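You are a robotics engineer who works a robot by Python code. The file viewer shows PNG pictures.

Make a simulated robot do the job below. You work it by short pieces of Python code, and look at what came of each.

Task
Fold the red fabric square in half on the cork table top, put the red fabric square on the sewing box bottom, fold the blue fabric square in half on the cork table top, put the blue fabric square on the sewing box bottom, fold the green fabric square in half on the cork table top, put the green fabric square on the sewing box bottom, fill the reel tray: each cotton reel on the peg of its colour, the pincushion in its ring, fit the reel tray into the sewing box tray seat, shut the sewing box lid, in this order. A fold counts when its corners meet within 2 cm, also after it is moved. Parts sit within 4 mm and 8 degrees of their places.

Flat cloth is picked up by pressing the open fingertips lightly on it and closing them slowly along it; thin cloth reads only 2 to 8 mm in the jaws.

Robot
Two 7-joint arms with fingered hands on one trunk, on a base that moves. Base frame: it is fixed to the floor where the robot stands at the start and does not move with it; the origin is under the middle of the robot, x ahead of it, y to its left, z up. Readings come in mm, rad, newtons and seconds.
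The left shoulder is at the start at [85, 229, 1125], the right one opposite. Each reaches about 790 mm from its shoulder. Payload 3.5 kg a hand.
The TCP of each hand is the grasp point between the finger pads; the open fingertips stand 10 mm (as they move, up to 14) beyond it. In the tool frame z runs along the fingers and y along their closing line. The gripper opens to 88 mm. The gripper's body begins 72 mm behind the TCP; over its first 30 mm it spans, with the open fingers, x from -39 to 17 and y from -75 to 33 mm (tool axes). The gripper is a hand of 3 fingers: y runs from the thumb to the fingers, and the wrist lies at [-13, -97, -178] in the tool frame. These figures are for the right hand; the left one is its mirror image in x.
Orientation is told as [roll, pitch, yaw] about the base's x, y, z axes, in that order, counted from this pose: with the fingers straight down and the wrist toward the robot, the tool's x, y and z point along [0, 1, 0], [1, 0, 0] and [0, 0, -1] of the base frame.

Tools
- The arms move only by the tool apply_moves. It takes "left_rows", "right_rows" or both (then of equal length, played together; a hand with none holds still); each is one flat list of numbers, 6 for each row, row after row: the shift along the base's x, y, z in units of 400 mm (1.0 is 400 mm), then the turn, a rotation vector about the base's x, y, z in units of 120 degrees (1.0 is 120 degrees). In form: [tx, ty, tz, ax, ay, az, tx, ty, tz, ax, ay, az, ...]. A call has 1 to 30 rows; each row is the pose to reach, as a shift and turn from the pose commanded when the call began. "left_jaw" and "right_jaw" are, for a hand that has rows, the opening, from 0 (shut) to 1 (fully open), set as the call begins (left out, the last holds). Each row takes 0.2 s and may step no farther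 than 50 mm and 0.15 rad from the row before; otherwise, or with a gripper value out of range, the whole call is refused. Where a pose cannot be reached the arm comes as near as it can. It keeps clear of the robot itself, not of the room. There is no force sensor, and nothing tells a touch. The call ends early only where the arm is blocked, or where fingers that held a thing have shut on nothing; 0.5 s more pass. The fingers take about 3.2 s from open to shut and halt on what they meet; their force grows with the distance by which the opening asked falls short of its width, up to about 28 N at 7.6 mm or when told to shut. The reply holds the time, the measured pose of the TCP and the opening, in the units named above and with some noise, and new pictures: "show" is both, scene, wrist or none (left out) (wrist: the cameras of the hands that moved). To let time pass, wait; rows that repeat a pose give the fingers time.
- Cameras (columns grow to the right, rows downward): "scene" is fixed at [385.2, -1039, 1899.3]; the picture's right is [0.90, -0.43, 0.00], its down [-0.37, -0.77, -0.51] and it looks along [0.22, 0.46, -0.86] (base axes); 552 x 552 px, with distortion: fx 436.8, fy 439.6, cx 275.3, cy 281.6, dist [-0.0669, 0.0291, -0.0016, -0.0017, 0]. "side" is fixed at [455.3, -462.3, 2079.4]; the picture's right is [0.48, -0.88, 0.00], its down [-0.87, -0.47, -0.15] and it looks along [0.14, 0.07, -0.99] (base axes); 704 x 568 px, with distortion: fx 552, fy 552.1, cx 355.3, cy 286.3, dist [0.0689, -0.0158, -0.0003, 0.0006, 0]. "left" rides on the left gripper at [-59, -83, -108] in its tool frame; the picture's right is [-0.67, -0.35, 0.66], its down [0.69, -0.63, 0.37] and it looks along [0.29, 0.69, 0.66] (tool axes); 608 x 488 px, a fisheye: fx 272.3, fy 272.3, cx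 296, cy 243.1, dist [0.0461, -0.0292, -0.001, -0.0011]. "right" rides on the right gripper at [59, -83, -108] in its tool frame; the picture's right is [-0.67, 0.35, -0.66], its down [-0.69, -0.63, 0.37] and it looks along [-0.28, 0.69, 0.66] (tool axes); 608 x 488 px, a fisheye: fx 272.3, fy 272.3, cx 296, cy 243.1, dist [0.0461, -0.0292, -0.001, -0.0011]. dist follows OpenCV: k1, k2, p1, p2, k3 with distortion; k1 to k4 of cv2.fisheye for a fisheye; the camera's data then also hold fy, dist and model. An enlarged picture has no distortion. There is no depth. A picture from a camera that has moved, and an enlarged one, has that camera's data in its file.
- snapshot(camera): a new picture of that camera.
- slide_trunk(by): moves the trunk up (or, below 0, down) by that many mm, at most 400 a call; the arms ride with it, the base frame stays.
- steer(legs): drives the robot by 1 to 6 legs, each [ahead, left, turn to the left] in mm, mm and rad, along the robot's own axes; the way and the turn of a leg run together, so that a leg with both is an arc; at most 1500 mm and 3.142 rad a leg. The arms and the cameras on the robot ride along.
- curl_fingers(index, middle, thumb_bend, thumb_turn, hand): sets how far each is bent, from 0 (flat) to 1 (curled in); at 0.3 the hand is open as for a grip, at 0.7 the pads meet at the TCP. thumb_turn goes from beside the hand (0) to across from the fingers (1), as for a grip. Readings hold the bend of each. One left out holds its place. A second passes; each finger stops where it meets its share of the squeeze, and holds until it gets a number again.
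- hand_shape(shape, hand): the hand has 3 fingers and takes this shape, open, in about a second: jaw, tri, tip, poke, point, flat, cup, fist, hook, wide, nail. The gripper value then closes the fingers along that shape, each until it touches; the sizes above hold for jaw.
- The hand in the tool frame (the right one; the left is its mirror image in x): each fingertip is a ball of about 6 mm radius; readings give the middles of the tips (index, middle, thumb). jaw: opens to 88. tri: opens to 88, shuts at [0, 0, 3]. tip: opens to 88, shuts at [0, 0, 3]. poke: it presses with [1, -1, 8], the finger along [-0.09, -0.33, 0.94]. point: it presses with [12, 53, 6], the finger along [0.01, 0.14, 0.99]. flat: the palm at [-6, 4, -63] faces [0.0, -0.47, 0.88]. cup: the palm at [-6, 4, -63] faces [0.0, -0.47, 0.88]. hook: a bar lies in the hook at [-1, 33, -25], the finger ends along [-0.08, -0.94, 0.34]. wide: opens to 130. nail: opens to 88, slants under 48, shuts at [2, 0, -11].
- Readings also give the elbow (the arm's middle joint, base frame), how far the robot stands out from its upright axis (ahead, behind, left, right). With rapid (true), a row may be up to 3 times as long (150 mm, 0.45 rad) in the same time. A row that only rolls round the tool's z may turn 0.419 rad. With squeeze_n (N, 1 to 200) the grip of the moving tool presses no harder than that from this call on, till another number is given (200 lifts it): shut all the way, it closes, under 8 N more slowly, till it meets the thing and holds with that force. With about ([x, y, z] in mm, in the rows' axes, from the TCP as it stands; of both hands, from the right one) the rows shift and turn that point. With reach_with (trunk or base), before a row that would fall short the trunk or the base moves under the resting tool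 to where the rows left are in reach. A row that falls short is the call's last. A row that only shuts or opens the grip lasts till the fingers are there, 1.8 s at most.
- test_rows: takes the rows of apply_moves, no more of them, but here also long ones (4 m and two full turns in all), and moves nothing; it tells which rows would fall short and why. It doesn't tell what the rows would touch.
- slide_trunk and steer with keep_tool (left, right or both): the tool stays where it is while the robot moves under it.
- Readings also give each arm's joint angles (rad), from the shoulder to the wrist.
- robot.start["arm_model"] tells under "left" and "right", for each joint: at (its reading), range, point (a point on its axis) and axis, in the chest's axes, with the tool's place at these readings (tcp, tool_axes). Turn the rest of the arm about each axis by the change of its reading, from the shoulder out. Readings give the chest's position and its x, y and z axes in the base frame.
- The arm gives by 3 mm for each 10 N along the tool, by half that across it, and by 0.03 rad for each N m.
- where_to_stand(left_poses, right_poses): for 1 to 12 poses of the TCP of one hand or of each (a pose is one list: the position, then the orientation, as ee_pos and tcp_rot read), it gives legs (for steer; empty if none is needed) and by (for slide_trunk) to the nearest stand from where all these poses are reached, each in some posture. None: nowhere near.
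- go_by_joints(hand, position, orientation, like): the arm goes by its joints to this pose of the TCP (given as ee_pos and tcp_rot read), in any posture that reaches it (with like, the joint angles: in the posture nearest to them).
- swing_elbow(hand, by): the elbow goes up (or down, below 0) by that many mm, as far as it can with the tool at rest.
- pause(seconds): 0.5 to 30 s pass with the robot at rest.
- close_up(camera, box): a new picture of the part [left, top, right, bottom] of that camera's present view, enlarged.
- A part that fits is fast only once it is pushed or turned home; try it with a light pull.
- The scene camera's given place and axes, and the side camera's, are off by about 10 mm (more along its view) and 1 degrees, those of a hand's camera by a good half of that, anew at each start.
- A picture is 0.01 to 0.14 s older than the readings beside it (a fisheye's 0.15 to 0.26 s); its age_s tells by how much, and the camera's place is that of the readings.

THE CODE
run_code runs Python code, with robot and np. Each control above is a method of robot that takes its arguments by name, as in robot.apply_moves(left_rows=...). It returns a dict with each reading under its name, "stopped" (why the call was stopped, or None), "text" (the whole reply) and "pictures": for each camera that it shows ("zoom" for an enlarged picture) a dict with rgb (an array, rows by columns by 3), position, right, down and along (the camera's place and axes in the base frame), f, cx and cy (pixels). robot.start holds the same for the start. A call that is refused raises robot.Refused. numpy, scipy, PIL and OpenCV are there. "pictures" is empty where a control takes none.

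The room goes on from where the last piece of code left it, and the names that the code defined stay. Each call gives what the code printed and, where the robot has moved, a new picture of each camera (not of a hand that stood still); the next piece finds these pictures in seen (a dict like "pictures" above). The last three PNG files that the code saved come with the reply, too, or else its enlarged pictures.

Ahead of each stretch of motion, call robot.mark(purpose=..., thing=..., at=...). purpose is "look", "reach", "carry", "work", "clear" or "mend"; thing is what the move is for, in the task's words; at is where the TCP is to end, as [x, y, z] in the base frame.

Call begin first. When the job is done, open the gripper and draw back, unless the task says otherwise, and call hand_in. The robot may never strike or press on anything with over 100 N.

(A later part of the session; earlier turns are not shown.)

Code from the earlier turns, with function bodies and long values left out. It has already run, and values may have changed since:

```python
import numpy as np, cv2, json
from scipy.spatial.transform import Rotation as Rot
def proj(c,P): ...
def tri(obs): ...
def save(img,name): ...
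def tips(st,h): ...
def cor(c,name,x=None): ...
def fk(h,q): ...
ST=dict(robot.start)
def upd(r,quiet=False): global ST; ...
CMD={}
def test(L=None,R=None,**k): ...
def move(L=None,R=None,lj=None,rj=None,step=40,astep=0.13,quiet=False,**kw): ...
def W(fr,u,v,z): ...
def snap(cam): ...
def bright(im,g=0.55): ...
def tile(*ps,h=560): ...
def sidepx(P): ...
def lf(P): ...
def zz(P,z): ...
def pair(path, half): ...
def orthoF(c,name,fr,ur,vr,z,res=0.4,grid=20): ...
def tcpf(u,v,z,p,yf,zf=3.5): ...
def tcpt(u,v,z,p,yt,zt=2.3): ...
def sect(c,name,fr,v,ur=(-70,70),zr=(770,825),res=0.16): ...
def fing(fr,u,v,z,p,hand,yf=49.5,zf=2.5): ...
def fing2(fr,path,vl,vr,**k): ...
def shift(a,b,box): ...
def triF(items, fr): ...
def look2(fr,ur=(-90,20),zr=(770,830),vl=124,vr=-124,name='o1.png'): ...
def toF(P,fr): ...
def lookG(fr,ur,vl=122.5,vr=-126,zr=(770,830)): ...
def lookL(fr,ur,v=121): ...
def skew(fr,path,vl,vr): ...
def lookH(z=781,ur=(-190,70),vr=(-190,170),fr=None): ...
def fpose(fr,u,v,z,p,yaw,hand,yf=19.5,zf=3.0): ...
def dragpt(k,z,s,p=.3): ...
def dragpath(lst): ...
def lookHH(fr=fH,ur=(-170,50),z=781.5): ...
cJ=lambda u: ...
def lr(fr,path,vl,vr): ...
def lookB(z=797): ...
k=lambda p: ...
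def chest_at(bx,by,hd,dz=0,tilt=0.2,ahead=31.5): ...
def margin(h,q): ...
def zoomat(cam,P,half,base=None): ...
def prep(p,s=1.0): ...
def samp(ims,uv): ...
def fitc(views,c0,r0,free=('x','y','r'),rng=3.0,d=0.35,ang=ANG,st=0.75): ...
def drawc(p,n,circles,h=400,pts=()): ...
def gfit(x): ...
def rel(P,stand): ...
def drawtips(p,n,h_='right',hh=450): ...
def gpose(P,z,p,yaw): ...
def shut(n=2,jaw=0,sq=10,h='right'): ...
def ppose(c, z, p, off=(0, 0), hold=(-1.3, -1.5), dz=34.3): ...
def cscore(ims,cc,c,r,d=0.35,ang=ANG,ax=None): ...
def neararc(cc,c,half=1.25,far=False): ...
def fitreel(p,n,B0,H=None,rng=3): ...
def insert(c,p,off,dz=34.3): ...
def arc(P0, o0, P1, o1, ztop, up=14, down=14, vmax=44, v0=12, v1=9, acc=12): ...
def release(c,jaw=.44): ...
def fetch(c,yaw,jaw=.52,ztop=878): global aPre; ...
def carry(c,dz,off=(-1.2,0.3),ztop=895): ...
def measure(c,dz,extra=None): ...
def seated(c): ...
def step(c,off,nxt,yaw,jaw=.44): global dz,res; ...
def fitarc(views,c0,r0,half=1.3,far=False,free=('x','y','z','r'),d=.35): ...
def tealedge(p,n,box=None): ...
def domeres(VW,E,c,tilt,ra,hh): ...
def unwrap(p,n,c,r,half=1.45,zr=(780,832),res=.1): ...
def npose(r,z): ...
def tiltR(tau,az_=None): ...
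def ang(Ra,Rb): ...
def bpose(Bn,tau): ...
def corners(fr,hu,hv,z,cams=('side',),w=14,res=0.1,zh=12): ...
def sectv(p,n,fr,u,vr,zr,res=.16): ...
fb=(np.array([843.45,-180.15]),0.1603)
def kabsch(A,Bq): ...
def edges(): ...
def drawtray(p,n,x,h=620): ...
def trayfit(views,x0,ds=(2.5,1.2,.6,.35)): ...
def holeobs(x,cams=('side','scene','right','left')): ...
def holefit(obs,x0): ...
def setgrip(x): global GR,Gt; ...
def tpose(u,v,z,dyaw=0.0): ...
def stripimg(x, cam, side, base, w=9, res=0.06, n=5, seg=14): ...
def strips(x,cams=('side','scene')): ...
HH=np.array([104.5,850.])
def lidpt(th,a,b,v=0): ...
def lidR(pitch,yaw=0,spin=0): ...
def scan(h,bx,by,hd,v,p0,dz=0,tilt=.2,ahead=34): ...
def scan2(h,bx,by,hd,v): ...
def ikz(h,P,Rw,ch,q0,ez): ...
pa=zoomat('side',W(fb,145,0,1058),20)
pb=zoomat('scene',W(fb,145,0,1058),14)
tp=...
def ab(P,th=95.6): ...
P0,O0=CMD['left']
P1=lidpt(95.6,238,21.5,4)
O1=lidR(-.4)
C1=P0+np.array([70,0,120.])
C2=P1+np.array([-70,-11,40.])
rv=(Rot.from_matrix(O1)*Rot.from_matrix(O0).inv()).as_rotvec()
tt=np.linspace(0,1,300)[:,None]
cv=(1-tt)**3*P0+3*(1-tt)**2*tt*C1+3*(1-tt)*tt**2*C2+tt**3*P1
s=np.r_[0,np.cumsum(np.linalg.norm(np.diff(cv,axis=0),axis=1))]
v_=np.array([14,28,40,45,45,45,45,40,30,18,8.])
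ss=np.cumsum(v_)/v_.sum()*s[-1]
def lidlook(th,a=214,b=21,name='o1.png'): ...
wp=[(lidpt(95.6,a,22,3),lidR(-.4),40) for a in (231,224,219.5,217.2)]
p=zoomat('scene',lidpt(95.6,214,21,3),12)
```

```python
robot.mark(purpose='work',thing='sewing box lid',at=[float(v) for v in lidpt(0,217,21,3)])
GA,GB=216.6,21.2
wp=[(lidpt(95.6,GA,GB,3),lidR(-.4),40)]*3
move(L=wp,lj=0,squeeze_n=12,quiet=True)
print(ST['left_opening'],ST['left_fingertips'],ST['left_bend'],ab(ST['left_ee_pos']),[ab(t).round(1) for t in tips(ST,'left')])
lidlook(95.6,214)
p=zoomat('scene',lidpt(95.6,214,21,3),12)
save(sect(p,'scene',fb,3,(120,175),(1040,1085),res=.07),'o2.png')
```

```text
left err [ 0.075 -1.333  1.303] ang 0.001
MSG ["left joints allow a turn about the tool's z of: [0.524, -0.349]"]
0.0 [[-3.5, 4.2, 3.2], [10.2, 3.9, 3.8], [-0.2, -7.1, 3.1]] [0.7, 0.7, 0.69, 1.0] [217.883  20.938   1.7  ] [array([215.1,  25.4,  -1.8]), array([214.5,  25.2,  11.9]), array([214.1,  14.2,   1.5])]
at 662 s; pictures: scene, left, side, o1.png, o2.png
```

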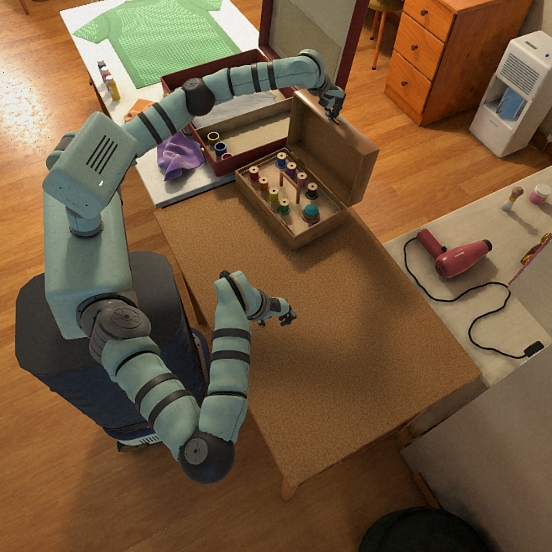

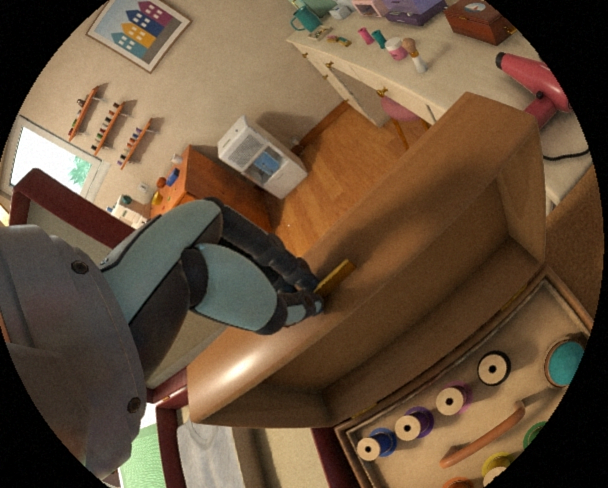

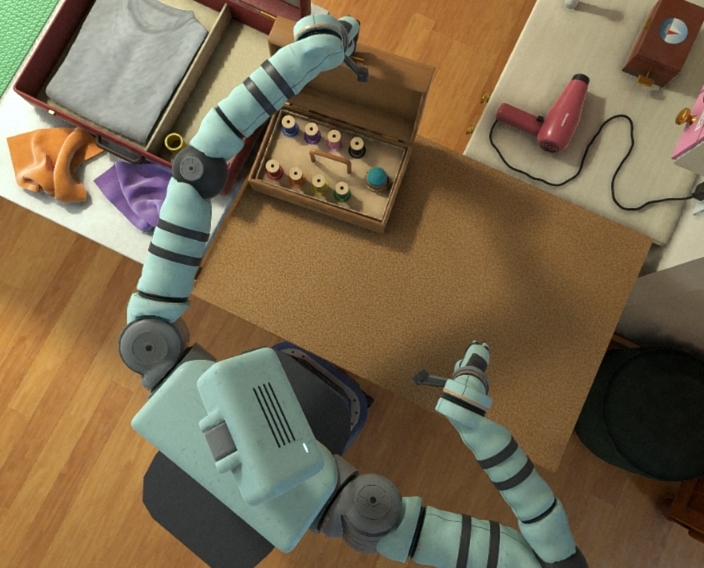

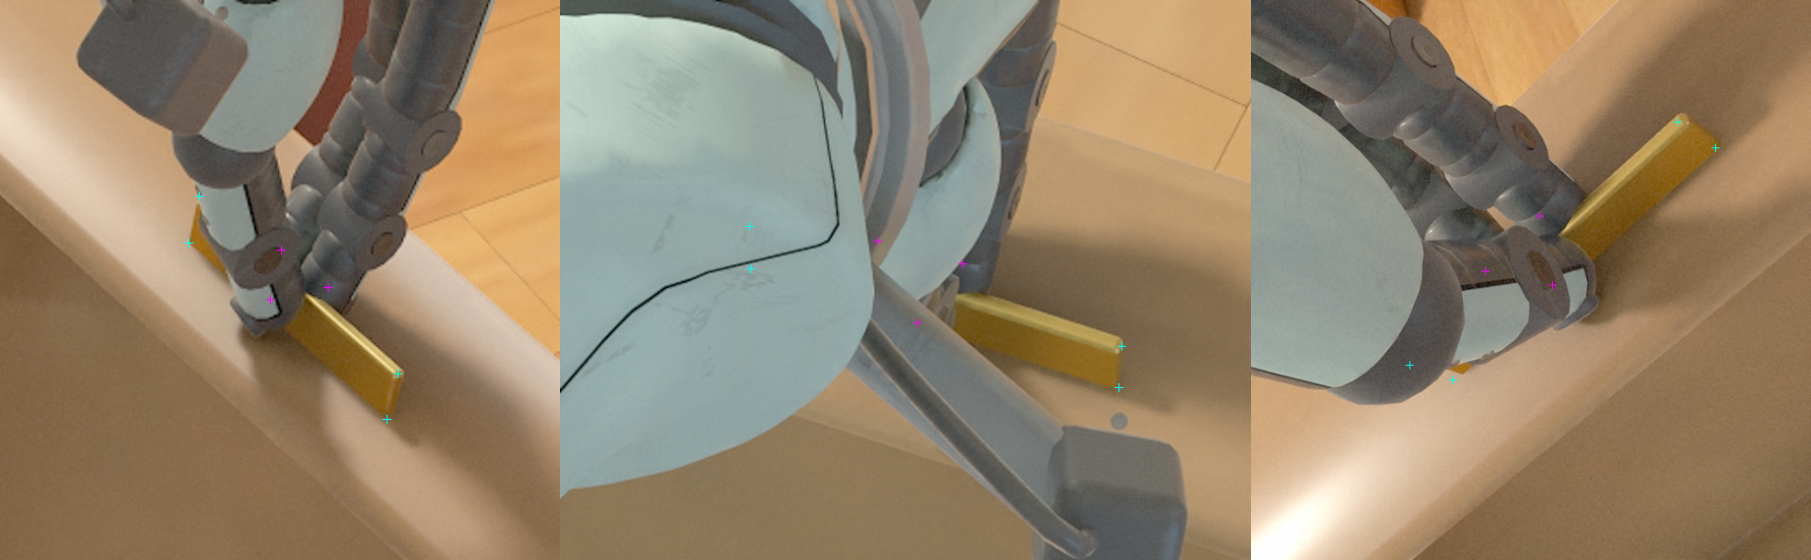

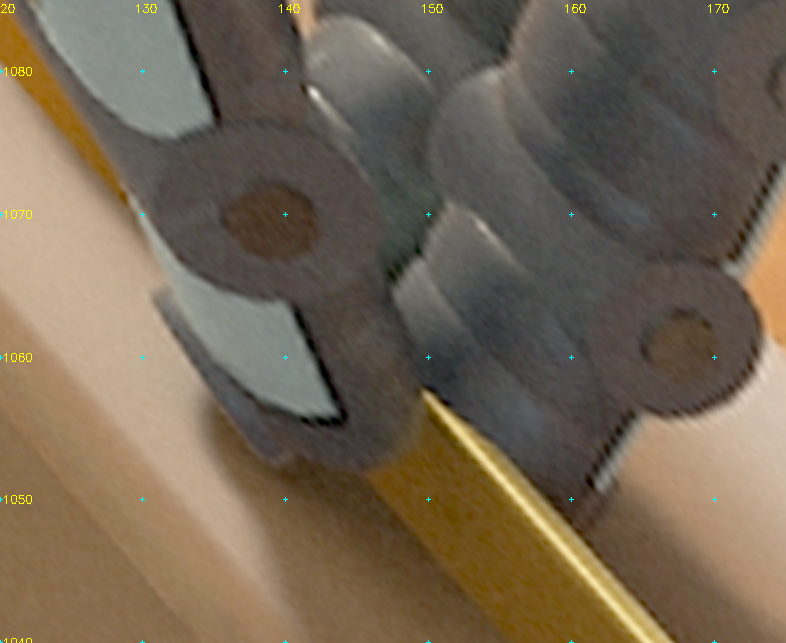

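```python
GA,GB=216.9,21.0
def lidpose(th,a=None,b=None,phi=-6): return (lidpt(th,GA if a is None else a,GB if b is None else b,2.5),lidR(th-90+phi),45)
wp=[lidpose(t) for t in (94.8,93,90.3,87,83.5,80,77,75,74)]
r=test(L=wp+[lidpose(t) for t in (70,65,60,55,50,45,42)])
if 'every row' in r['text']:
    move(L=wp)
    print(ab(ST['left_ee_pos'],74),[ab(t,74).round(1) for t in tips(ST,'left')])
    lidlook(74,214)
```

```text
16 rows: every row is in reach
left fingertips at the last pose, as now bent (base frame): [[806.0, -189.0, 1012.0], [805.0, -175.0, 1012.0], [799.0, -186.0, 1005.0]]
left err [-1.72  -1.177  0.714] ang 0.005
MSG ["left joints allow a turn about the tool's z of: [2.269, -1.047]"]
left [905.4, -168.5, 1065.0] [0.002, -0.382, 0.155] open 0.0 q [ 1.9   1.27 -1.54  1.71  1.25 -1.36  1.78] el [560.0, 40.0, 1209.0] tips [[-2.7, 3.8, 3.0], [10.2, 3.9, 3.8], [-0.2, -7.1, 3.1]]
right [568.2, -639.9, 985.1] [0.0, 0.099, -0.155] open 33.1 q [ 1.23  1.55 -0.71  2.48  1.87 -1.77  1.82] el [333.0, -882.0, 1149.0] tips [[5.1, 23.3, 3.8], [-9.9, 23.1, 3.3], [0.2, -23.2, 3.3]]
t 663.6 base [198.8, -346.3, -0.156] chest [233.1, -351.2, 1102.9] [ 0.969 -0.151 -0.197] [-182.0, 272.0]
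[218.11  19.37   1.6 ] [array([215.5,  23.4,  -1.1]), array([214.7,  23.7,  11.8]), array([214.3,  12.7,   1.4])]
at 664 s; pictures: scene, left, side, o1.png
```

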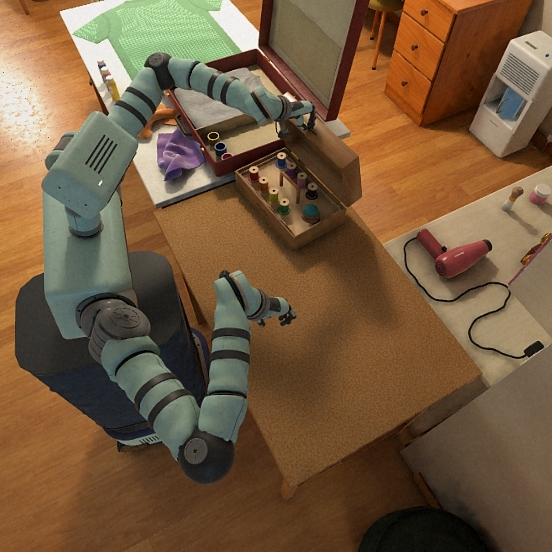

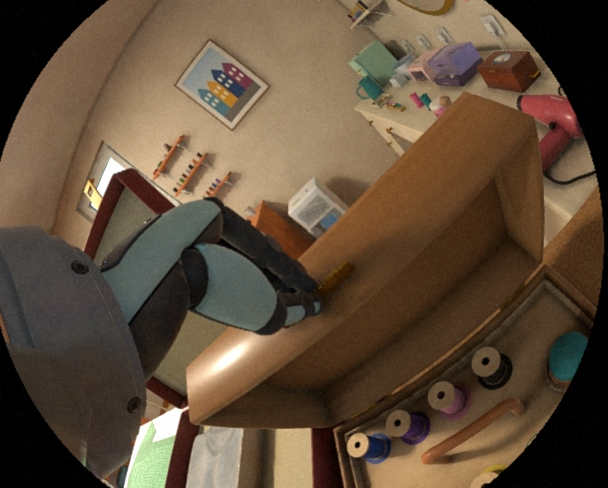

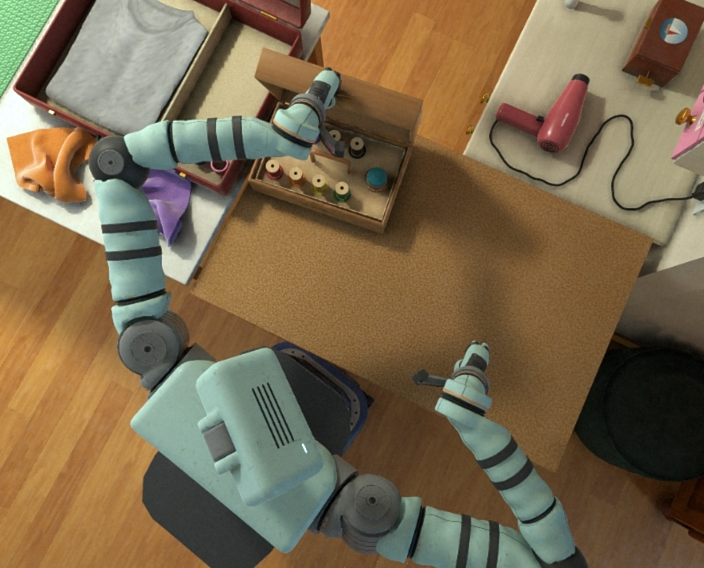

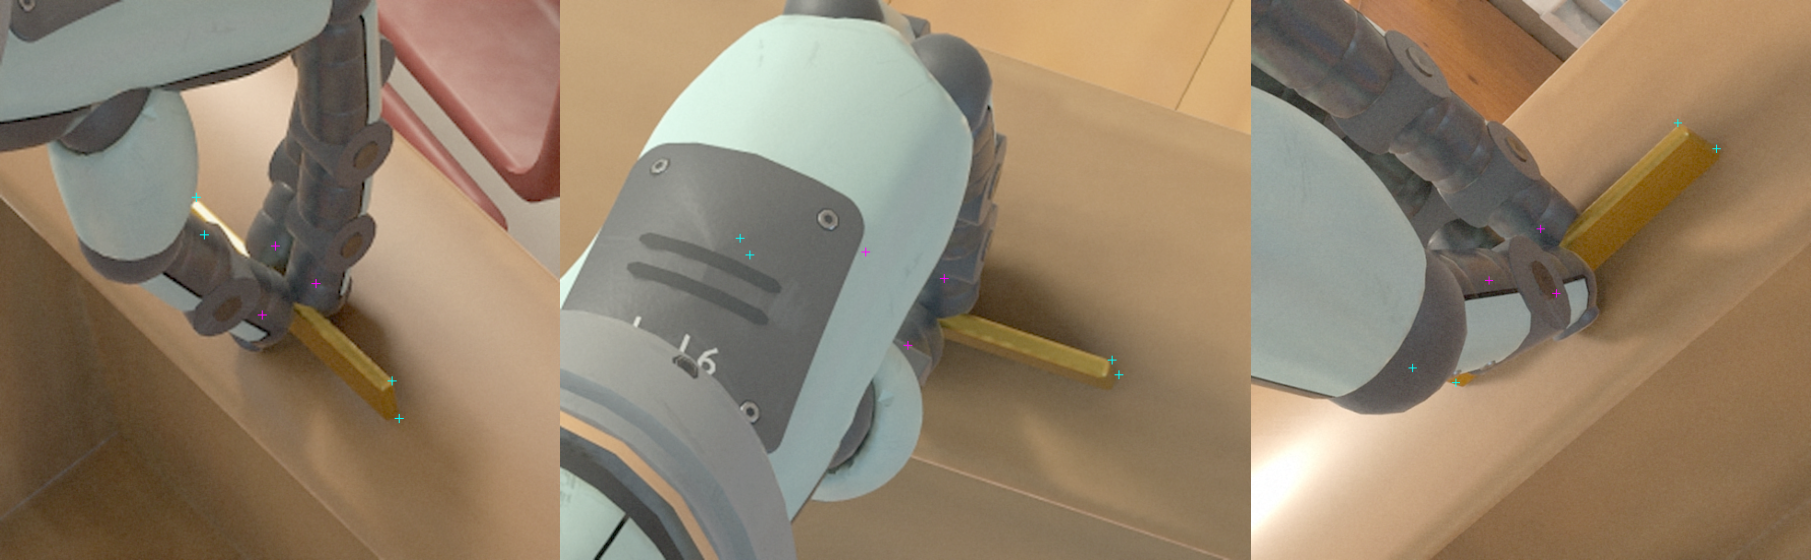

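```python
wp=[lidpose(t) for t in (72.5,69.5,65.5,61,56.5,52,48,45,43,42)]
move(L=wp)
print(ab(ST['left_ee_pos'],42),[ab(t,42).round(1) for t in tips(ST,'left')])
lidlook(42,214)
```

```text
left err [-0.561 -0.613  1.06 ] ang 0.004
MSG ["left joints allow a turn about the tool's z of: [1.745, -1.92]"]
left [800.4, -185.1, 1011.8] [-0.003, -0.942, 0.166] open 0.0 q [ 1.6   1.28 -1.63  2.31  0.62 -2.11  2.66] el [562.0, 60.0, 1147.0] tips [[-6.1, 3.0, 3.1], [9.2, 4.3, 3.9], [0.0, -7.0, 1.6]]
right [567.9, -639.5, 985.3] [0.0, 0.099, -0.155] open 33.1 q [ 1.23  1.55 -0.71  2.48  1.87 -1.77  1.82] el [333.0, -882.0, 1148.0] tips [[5.1, 23.3, 3.8], [-9.9, 23.1, 3.3], [0.2, -23.2, 3.3]]
t 666.5 base [198.8, -346.3, -0.156] chest [232.5, -350.8, 1102.8] [ 0.969 -0.151 -0.197] [-182.0, 272.0]
[218.102  21.343   2.   ] [array([215.3,  24.7,  -4.1]), array([214.7,  26. ,  11.2]), array([215.8,  14.6,   2. ])]
at 667 s; pictures: scene, left, side, o1.png
```

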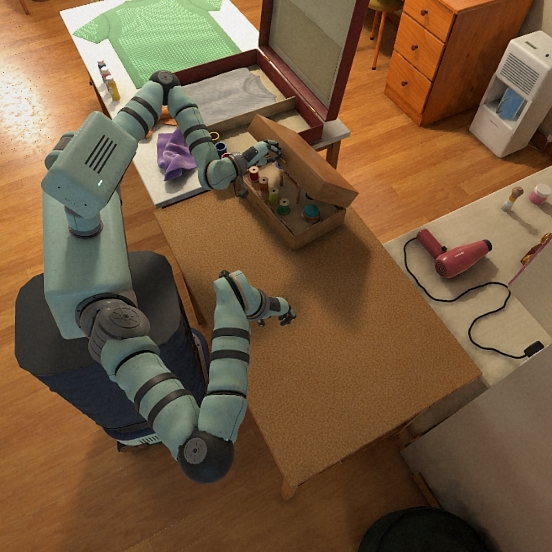

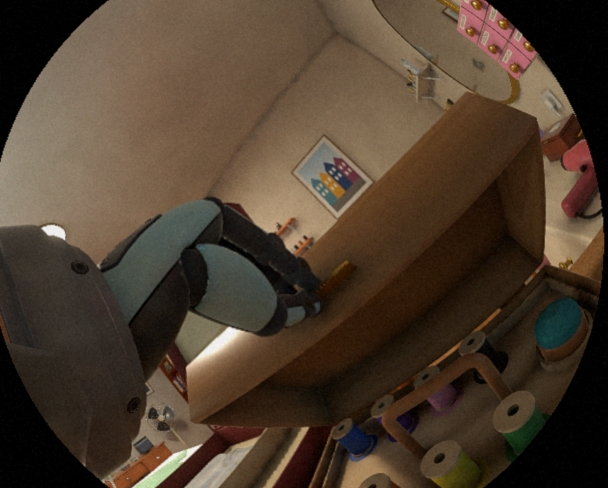

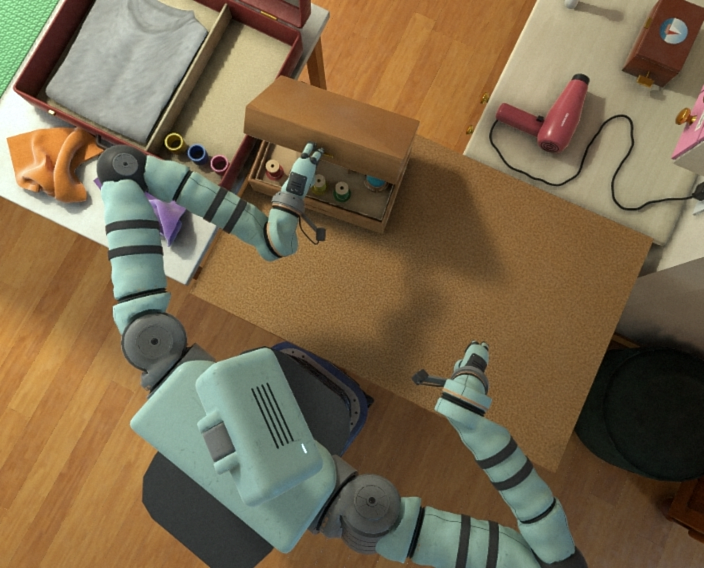

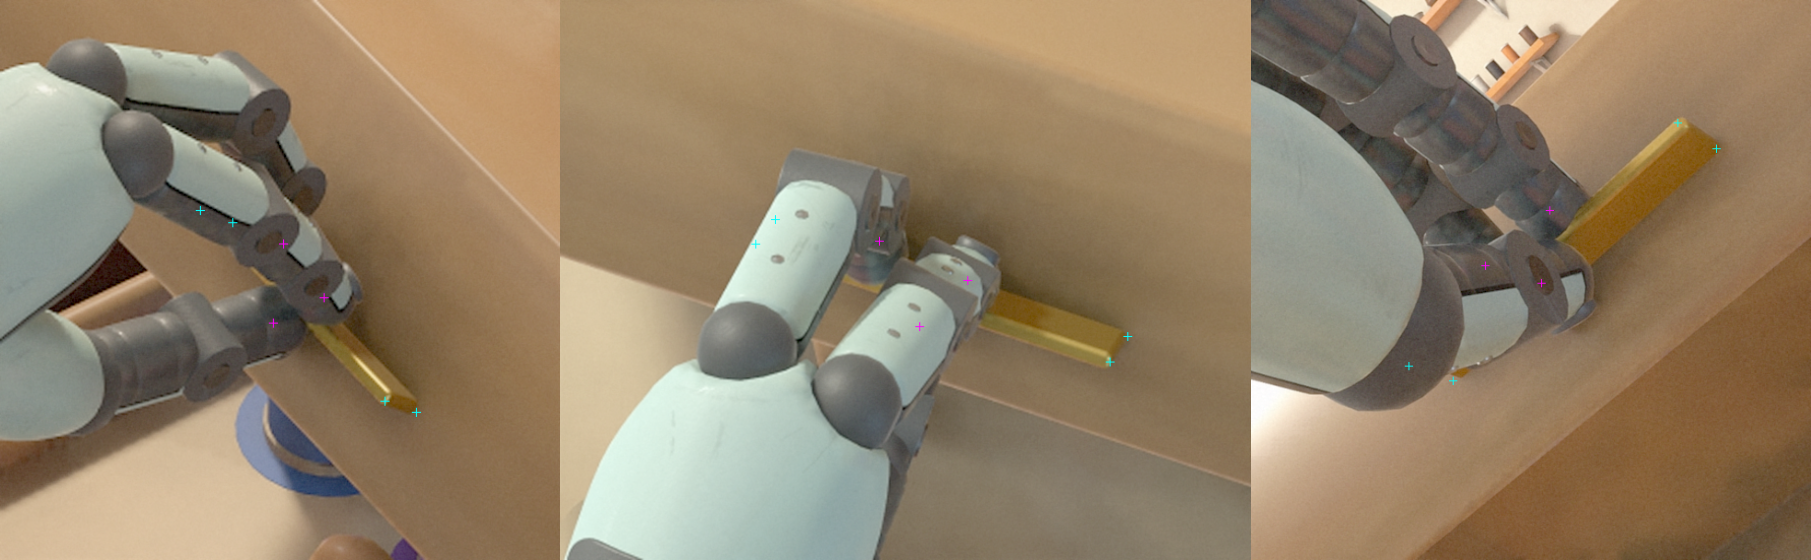

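```python
r=upd(robot.curl_fingers(index=.2,middle=.2,hand='left'),quiet=True); print(r['stopped'],ST['left_bend'],ST['left_fingertips'],ST['t'])
print(ab(ST['left_ee_pos'],42),[ab(t,42).round(1) for t in tips(ST,'left')])
lidlook(42,214)
```

```text
None [0.44, 0.49, 0.69, 1.0] [[-7.8, 28.8, 7.3], [8.7, 25.0, 8.7], [-0.4, -6.0, 2.5]] 667.8
[218.229  21.633   0.8  ] [array([214.1,  51.1,  -6.9]), array([212.2,  47.4,   9.5]), array([215.1,  15.9,   0.3])]
at 668 s; pictures: scene, left, side, o1.png
```

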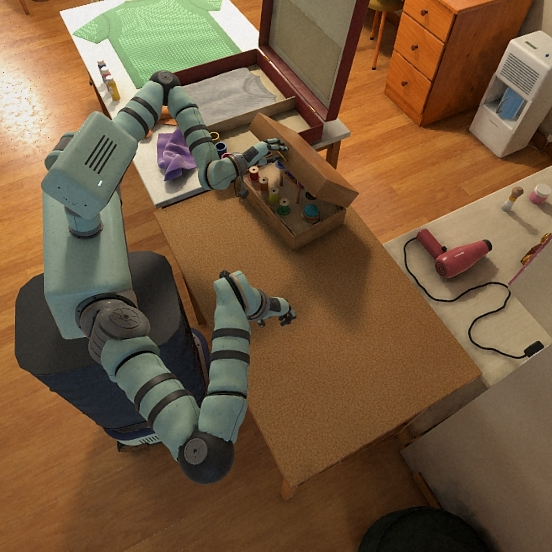

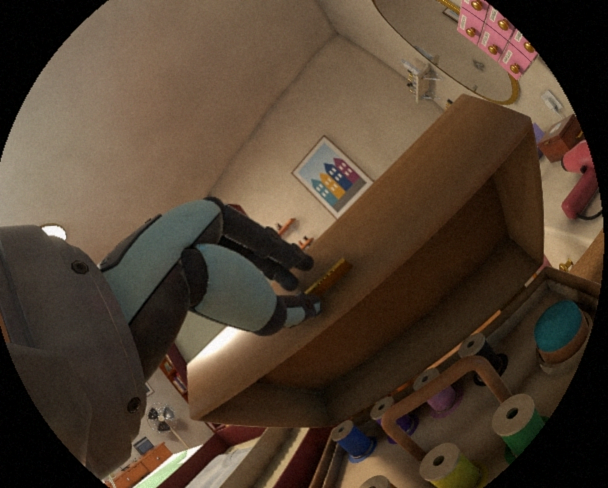

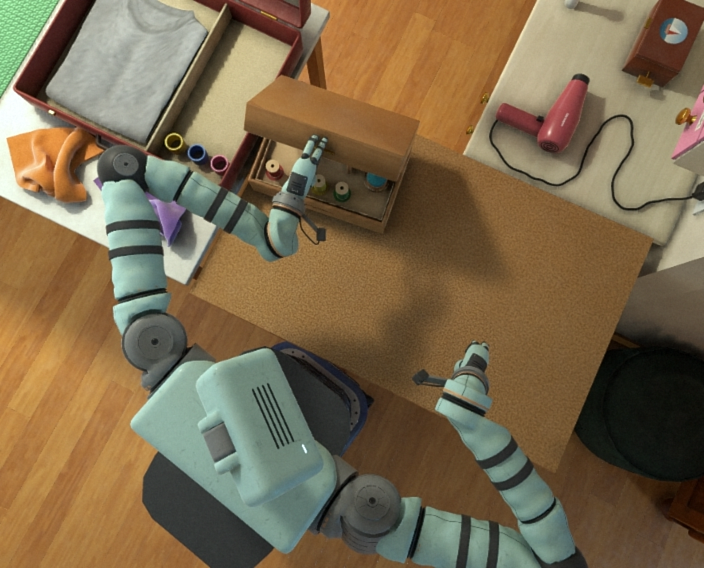

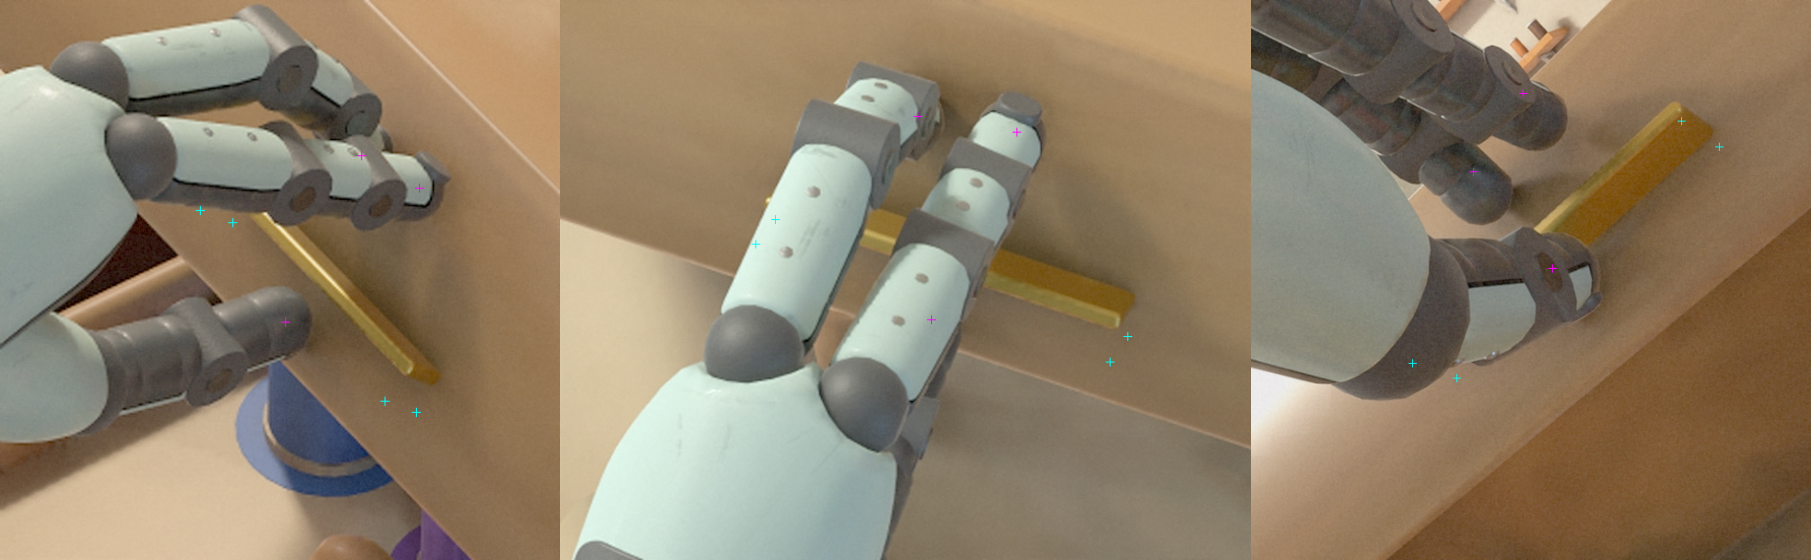

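```python
P=lidpt(43,214,21,-10)
pa=zoomat('side',P,20); pb=zoomat('scene',P,14)
save(np.hstack([bright(pa['rgb']).astype(np.uint8)[:552],bright(pb['rgb']).astype(np.uint8)]),'o1.png')
save(corners(fb,103,168,846,('side','scene'),w=16,res=.085,zh=14),'o2.png')
r=robot.test_rows(left_rows=[0,0,0,0,0,0]); print(r['text'])
```

```text
every row is in reach
left fingertips at the last pose, as now bent (base frame): [[825.0, -190.0, 1030.0], [821.0, -173.0, 1026.0], [799.0, -186.0, 1005.0]]
at 668 s; pictures: scene, side, o1.png, o2.png
```

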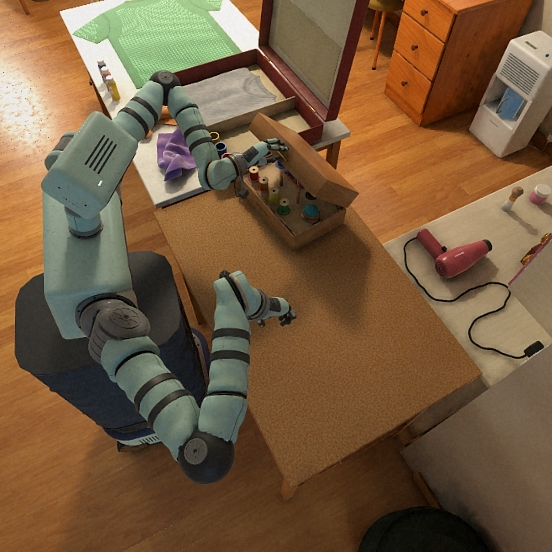

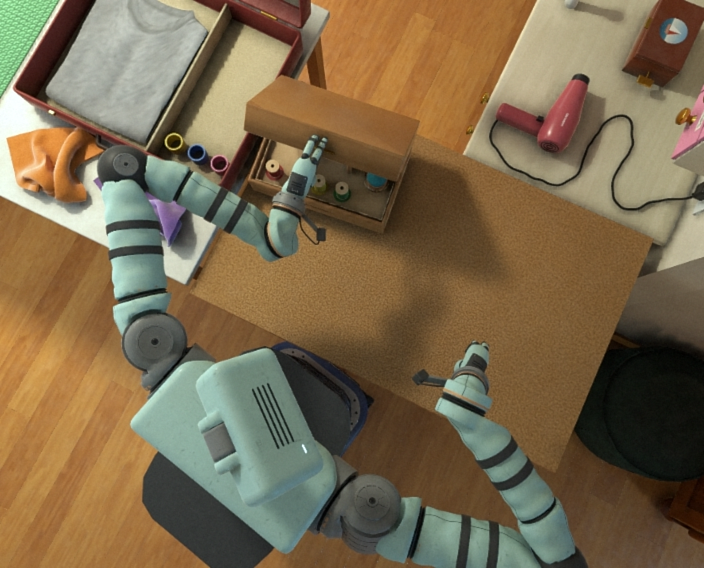

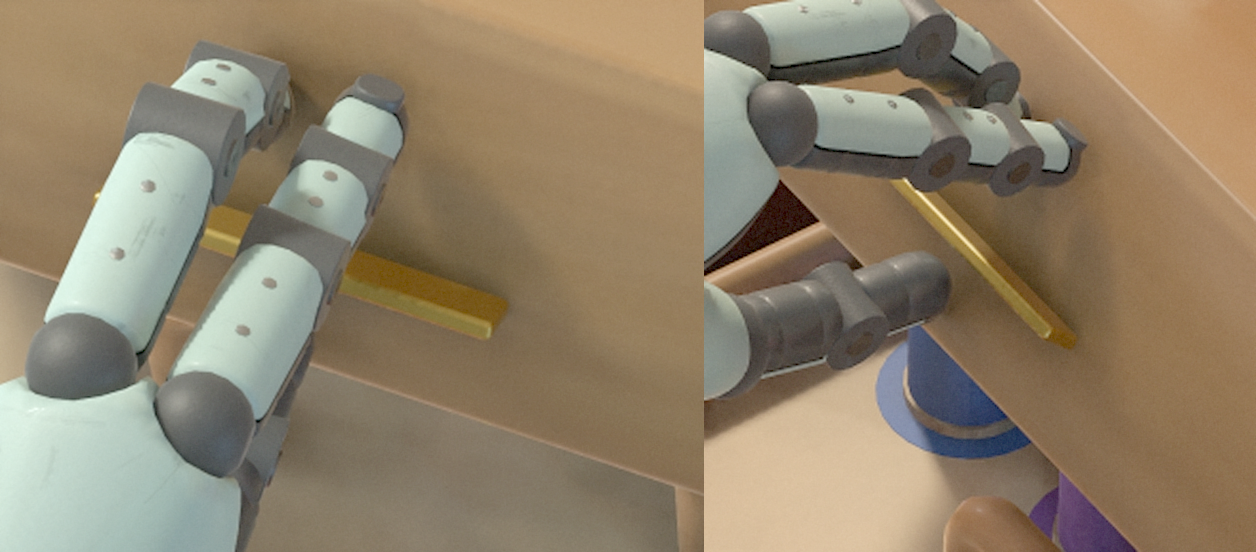

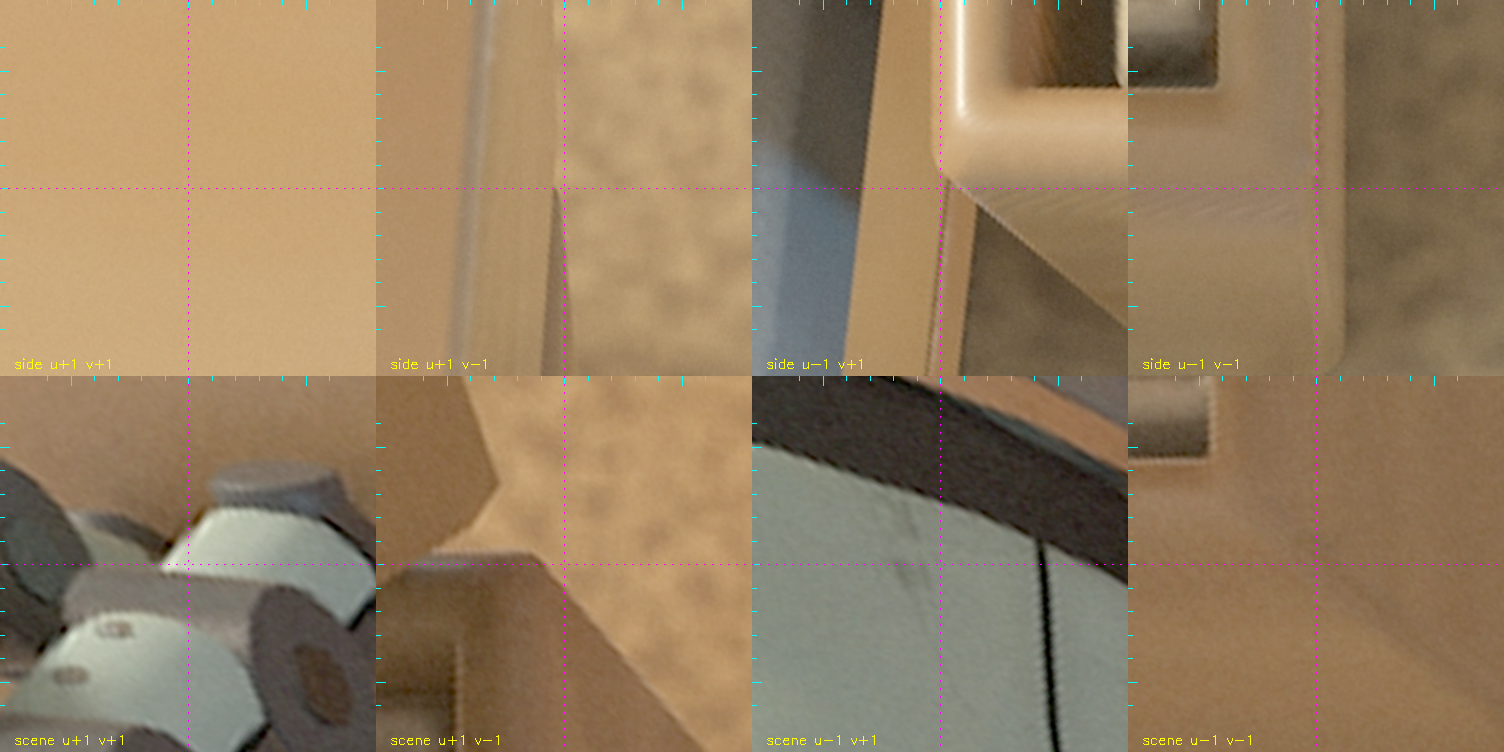

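```python
tb=np.array([-.4,-6,2.5])
def thumbpose(th,phi,a=None,b=14.0):
    if a is None: a=213.8+2.2*max(phi+6,0)/36
    R_=lidR(th-90+phi); return (lidpt(th,a,b,2.1)-R_@tb,R_,45)
wp=[thumbpose(42.9,-9),thumbpose(43.2,-12),thumbpose(43.2,-14.5)]
r=test(L=wp+[thumbpose(t,-61-(t-90)) for t in (38,30,20,10,0,-1)])
if 'every row' in r['text']:
    move(L=wp,quiet=True)
    print(ST['left_bend'],ST['left_fingertips'],ab(ST['left_ee_pos'],43.2),[ab(t,43.2).round(1) for t in tips(ST,'left')])
    lidlook(43.2,214)
```

```text
9 rows: every row is in reach
left fingertips at the last pose, as now bent (base frame): [[755.0, -201.0, 889.0], [752.0, -184.0, 884.0], [732.0, -197.0, 861.0]]
left err [-0.196 -1.461  0.975] ang 0.004
MSG ["left joints allow a turn about the tool's z of: [1.745, -1.92]"]
[0.23, 0.21, 0.71, 1.0] [[-11.7, 56.3, -0.5], [10.7, 62.7, 2.8], [-0.4, -6.0, 2.5]] [218.695  19.607   1.1  ] [array([233.5,  73.9, -10.7]), array([231.9,  81. ,  11.7]), array([214.8,  14.4,   0.7])]
at 670 s; pictures: scene, left, side, o1.png
```

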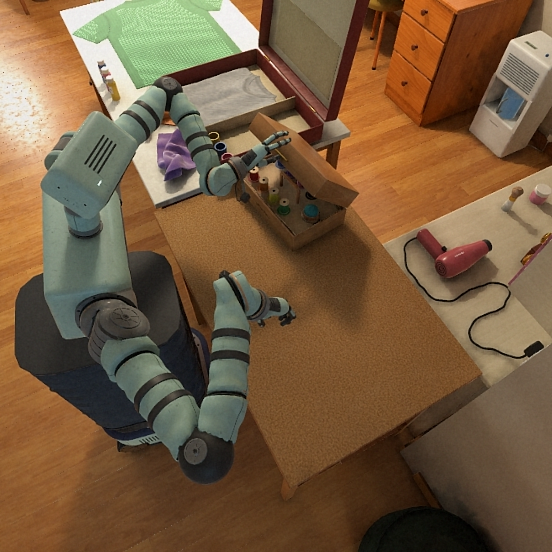

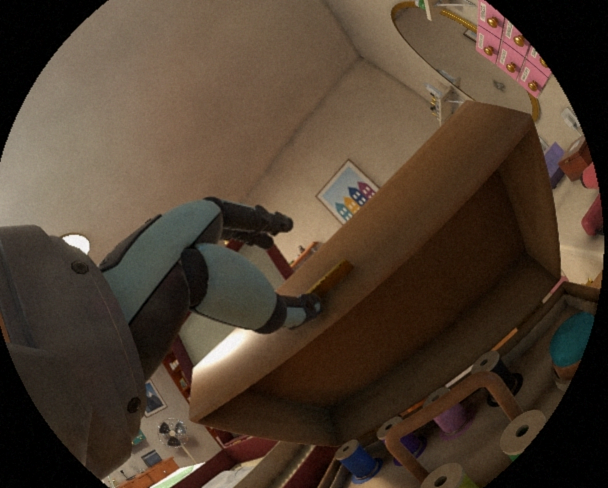

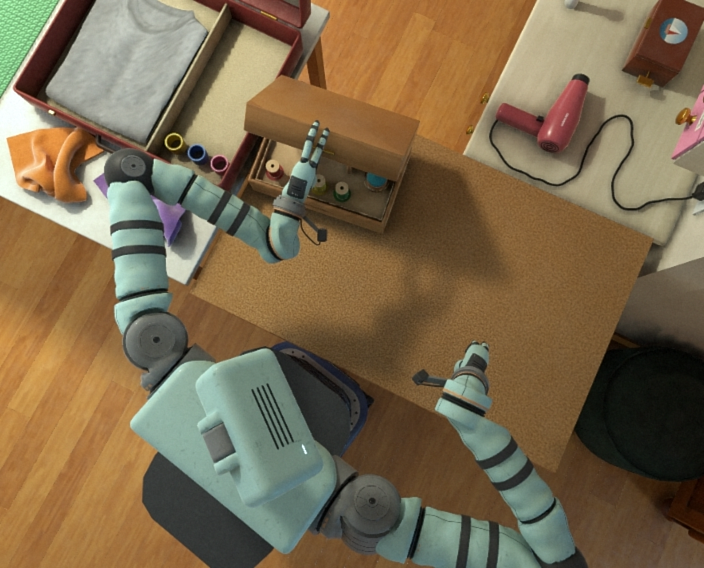

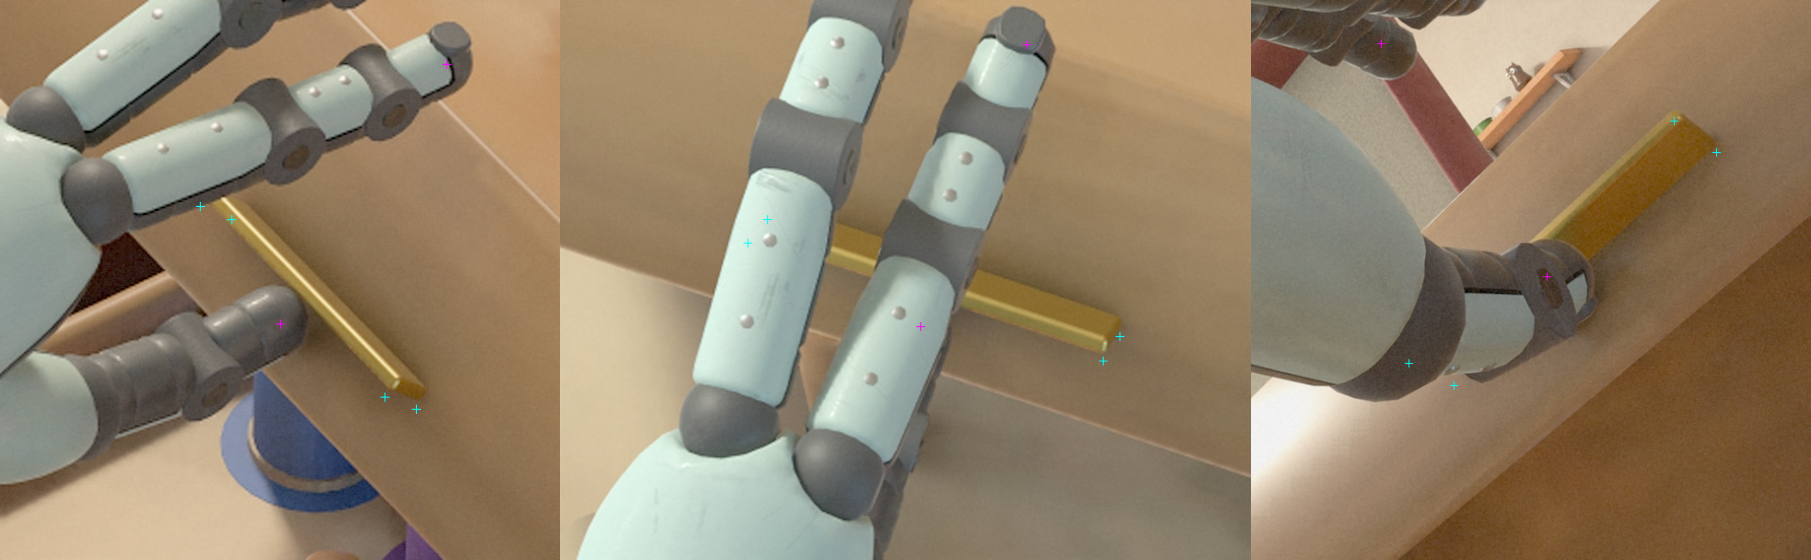

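```python
def pz(t): return -61.3-1.2*min(1,(43.2-t)/23)
wp=[thumbpose(t,pz(t)-(t-90)) for t in (42,40,37,33.5,30,26.5,23.5,21.3,20)]
move(L=wp)
print(ST['left_bend'],ab(ST['left_ee_pos'],20),[ab(t,20).round(1) for t in tips(ST,'left')])
lidlook(20,214)
q=np.array(ST['left_joint angles']); ch=(np.array(ST['chest position']),np.array(ST['chest axes']).T)
print((fk('left',q)[2]@ch[1].T+ch[0]).round())
```

```text
left err [ 0.212 -0.259 -0.138] ang 0.005
MSG ["left joints allow a turn about the tool's z of: [5.76, -1.745]"]
left [752.6, -192.6, 942.9] [0.002, -1.087, 0.161] open 50.9 q [ 1.03  1.1  -1.35  2.31  0.18 -2.31  2.59] el [542.0, 66.0, 1015.0] tips [[-10.9, 58.1, -2.1], [10.7, 62.7, 2.8], [-0.4, -7.3, 2.6]]
right [568.4, -640.0, 984.9] [0.0, 0.099, -0.155] open 33.1 q [ 1.23  1.55 -0.71  2.48  1.87 -1.77  1.82] el [333.0, -882.0, 1148.0] tips [[5.1, 23.3, 3.8], [-9.9, 23.1, 3.3], [0.2, -23.2, 3.3]]
t 671.6 base [198.8, -346.3, -0.156] chest [232.9, -351.3, 1102.7] [ 0.969 -0.151 -0.198] [-182.0, 272.0]
[0.22, 0.21, 0.7, 1.0] [216.141  20.193   2.2  ] [array([210.4,  78.1,  -8.7]), array([205. ,  81.9,  12.9]), array([214.5,  12.6,   1.8])]
[[ 296. -184. 1096.]
 [ 324. -123. 1102.]
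 [ 385.  -60. 1080.]
 [ 543.   67. 1015.]
 [ 562.  -21.  981.]
 [ 549. -211.  941.]
 [ 603. -202.  950.]]
at 672 s; pictures: scene, left, side, o1.png
```

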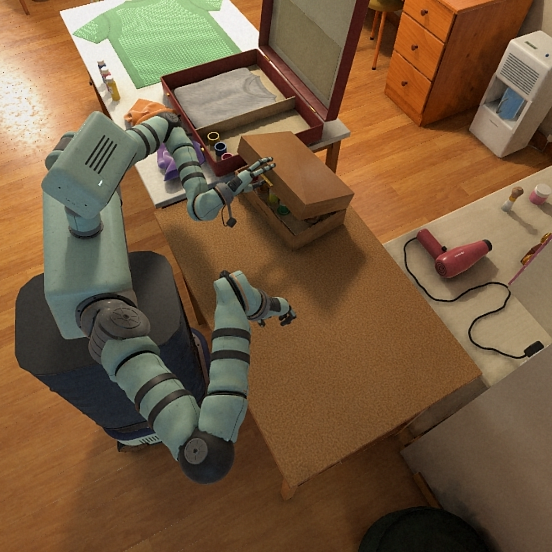

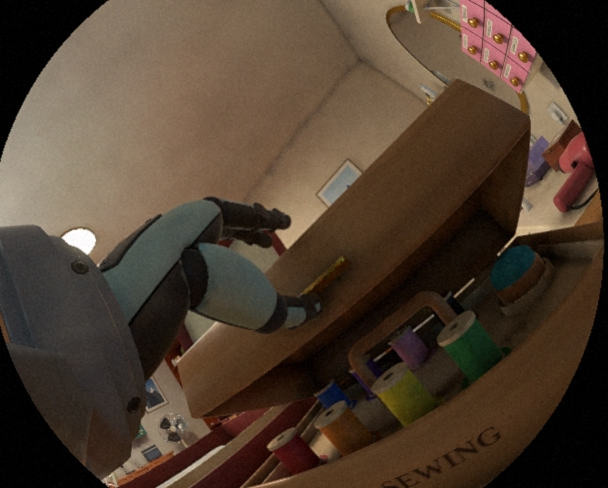

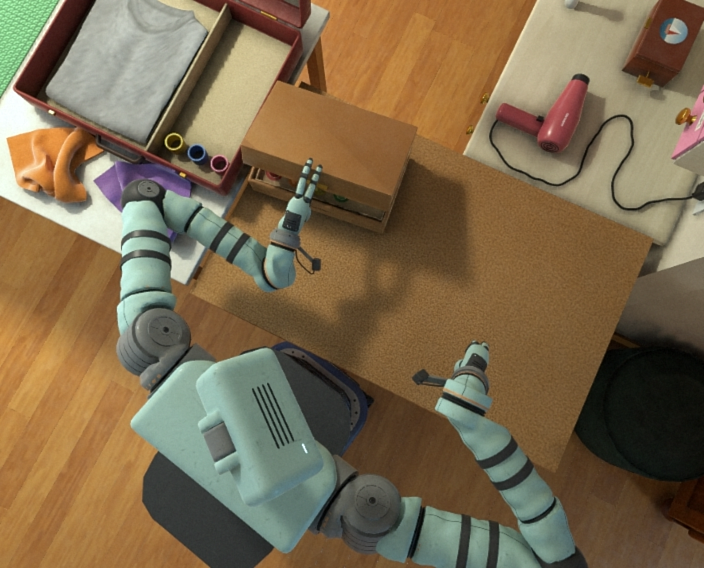

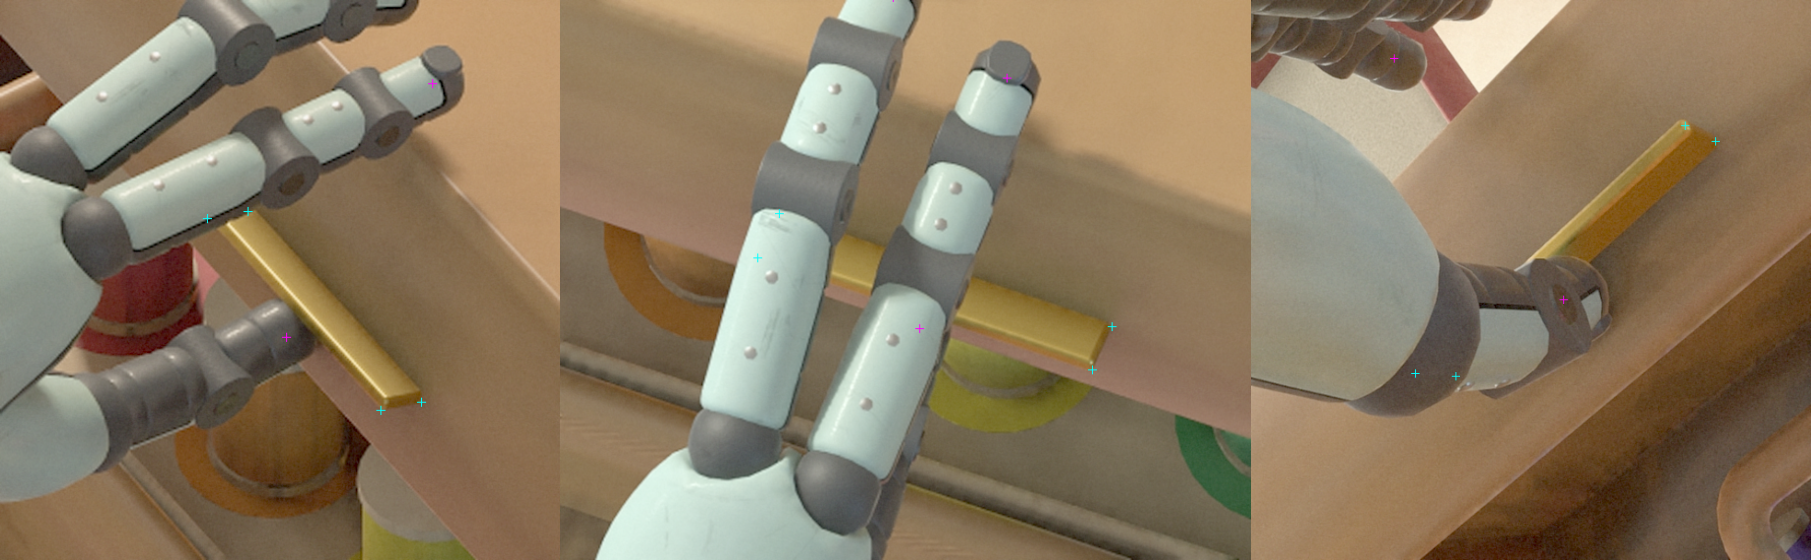

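```python
wp=[thumbpose(t,-62.5-(t-90),a=214.5+.5*min(1,(20-t)/20)) for t in (18.8,16.5,13.5,10.5,8,5.8,4,2.6,1.5,.6,-.2,-1.0)]
r=test(L=wp)
if 'every row' in r['text']:
    move(L=wp)
    print(ST['left_bend'],ab(ST['left_ee_pos'],0),[ab(t,0).round(1) for t in tips(ST,'left')])
    lidlook(0,214)
    save(tile(zoomat('scene',W(fb,-20,-110,860),40),zoomat('right',W(fb,-60,-80,860),70),h=750),'o2.png')
```

```text
12 rows: every row is in reach
left fingertips at the last pose, as now bent (base frame): [[761.0, -203.0, 919.0], [763.0, -181.0, 922.0], [733.0, -197.0, 860.0]]
left err [ 0.195 -0.635  0.078] ang 0.005
MSG ["left joints allow a turn about the tool's z of: [5.585, -1.571]"]
left [734.5, -195.9, 866.8] [0.002, -1.087, 0.161] open 52.2 q [ 0.84  0.98 -1.37  2.16 -0.07 -2.25  2.61] el [517.0, 57.0, 956.0] tips [[-9.1, 59.7, -1.4], [9.9, 63.3, 1.0], [-0.4, -7.3, 2.6]]
right [568.4, -640.0, 985.0] [0.0, 0.099, -0.155] open 33.1 q [ 1.23  1.55 -0.71  2.48  1.87 -1.77  1.82] el [333.0, -882.0, 1148.0] tips [[5.1, 23.3, 3.8], [-9.9, 23.1, 3.3], [0.2, -23.2, 3.3]]
t 674.5 base [198.8, -346.3, -0.156] chest [232.9, -351.2, 1102.8] [ 0.969 -0.151 -0.197] [-182.0, 272.0]
[0.21, 0.21, 0.7, 1.0] [214.6  16.8   1.8] [array([188. ,  70.3,  -7.2]), array([184.3,  72.4,  11.8]), array([215.7,   9.1,   1.4])]
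at 674 s; pictures: scene, left, side, o1.png, o2.png
```

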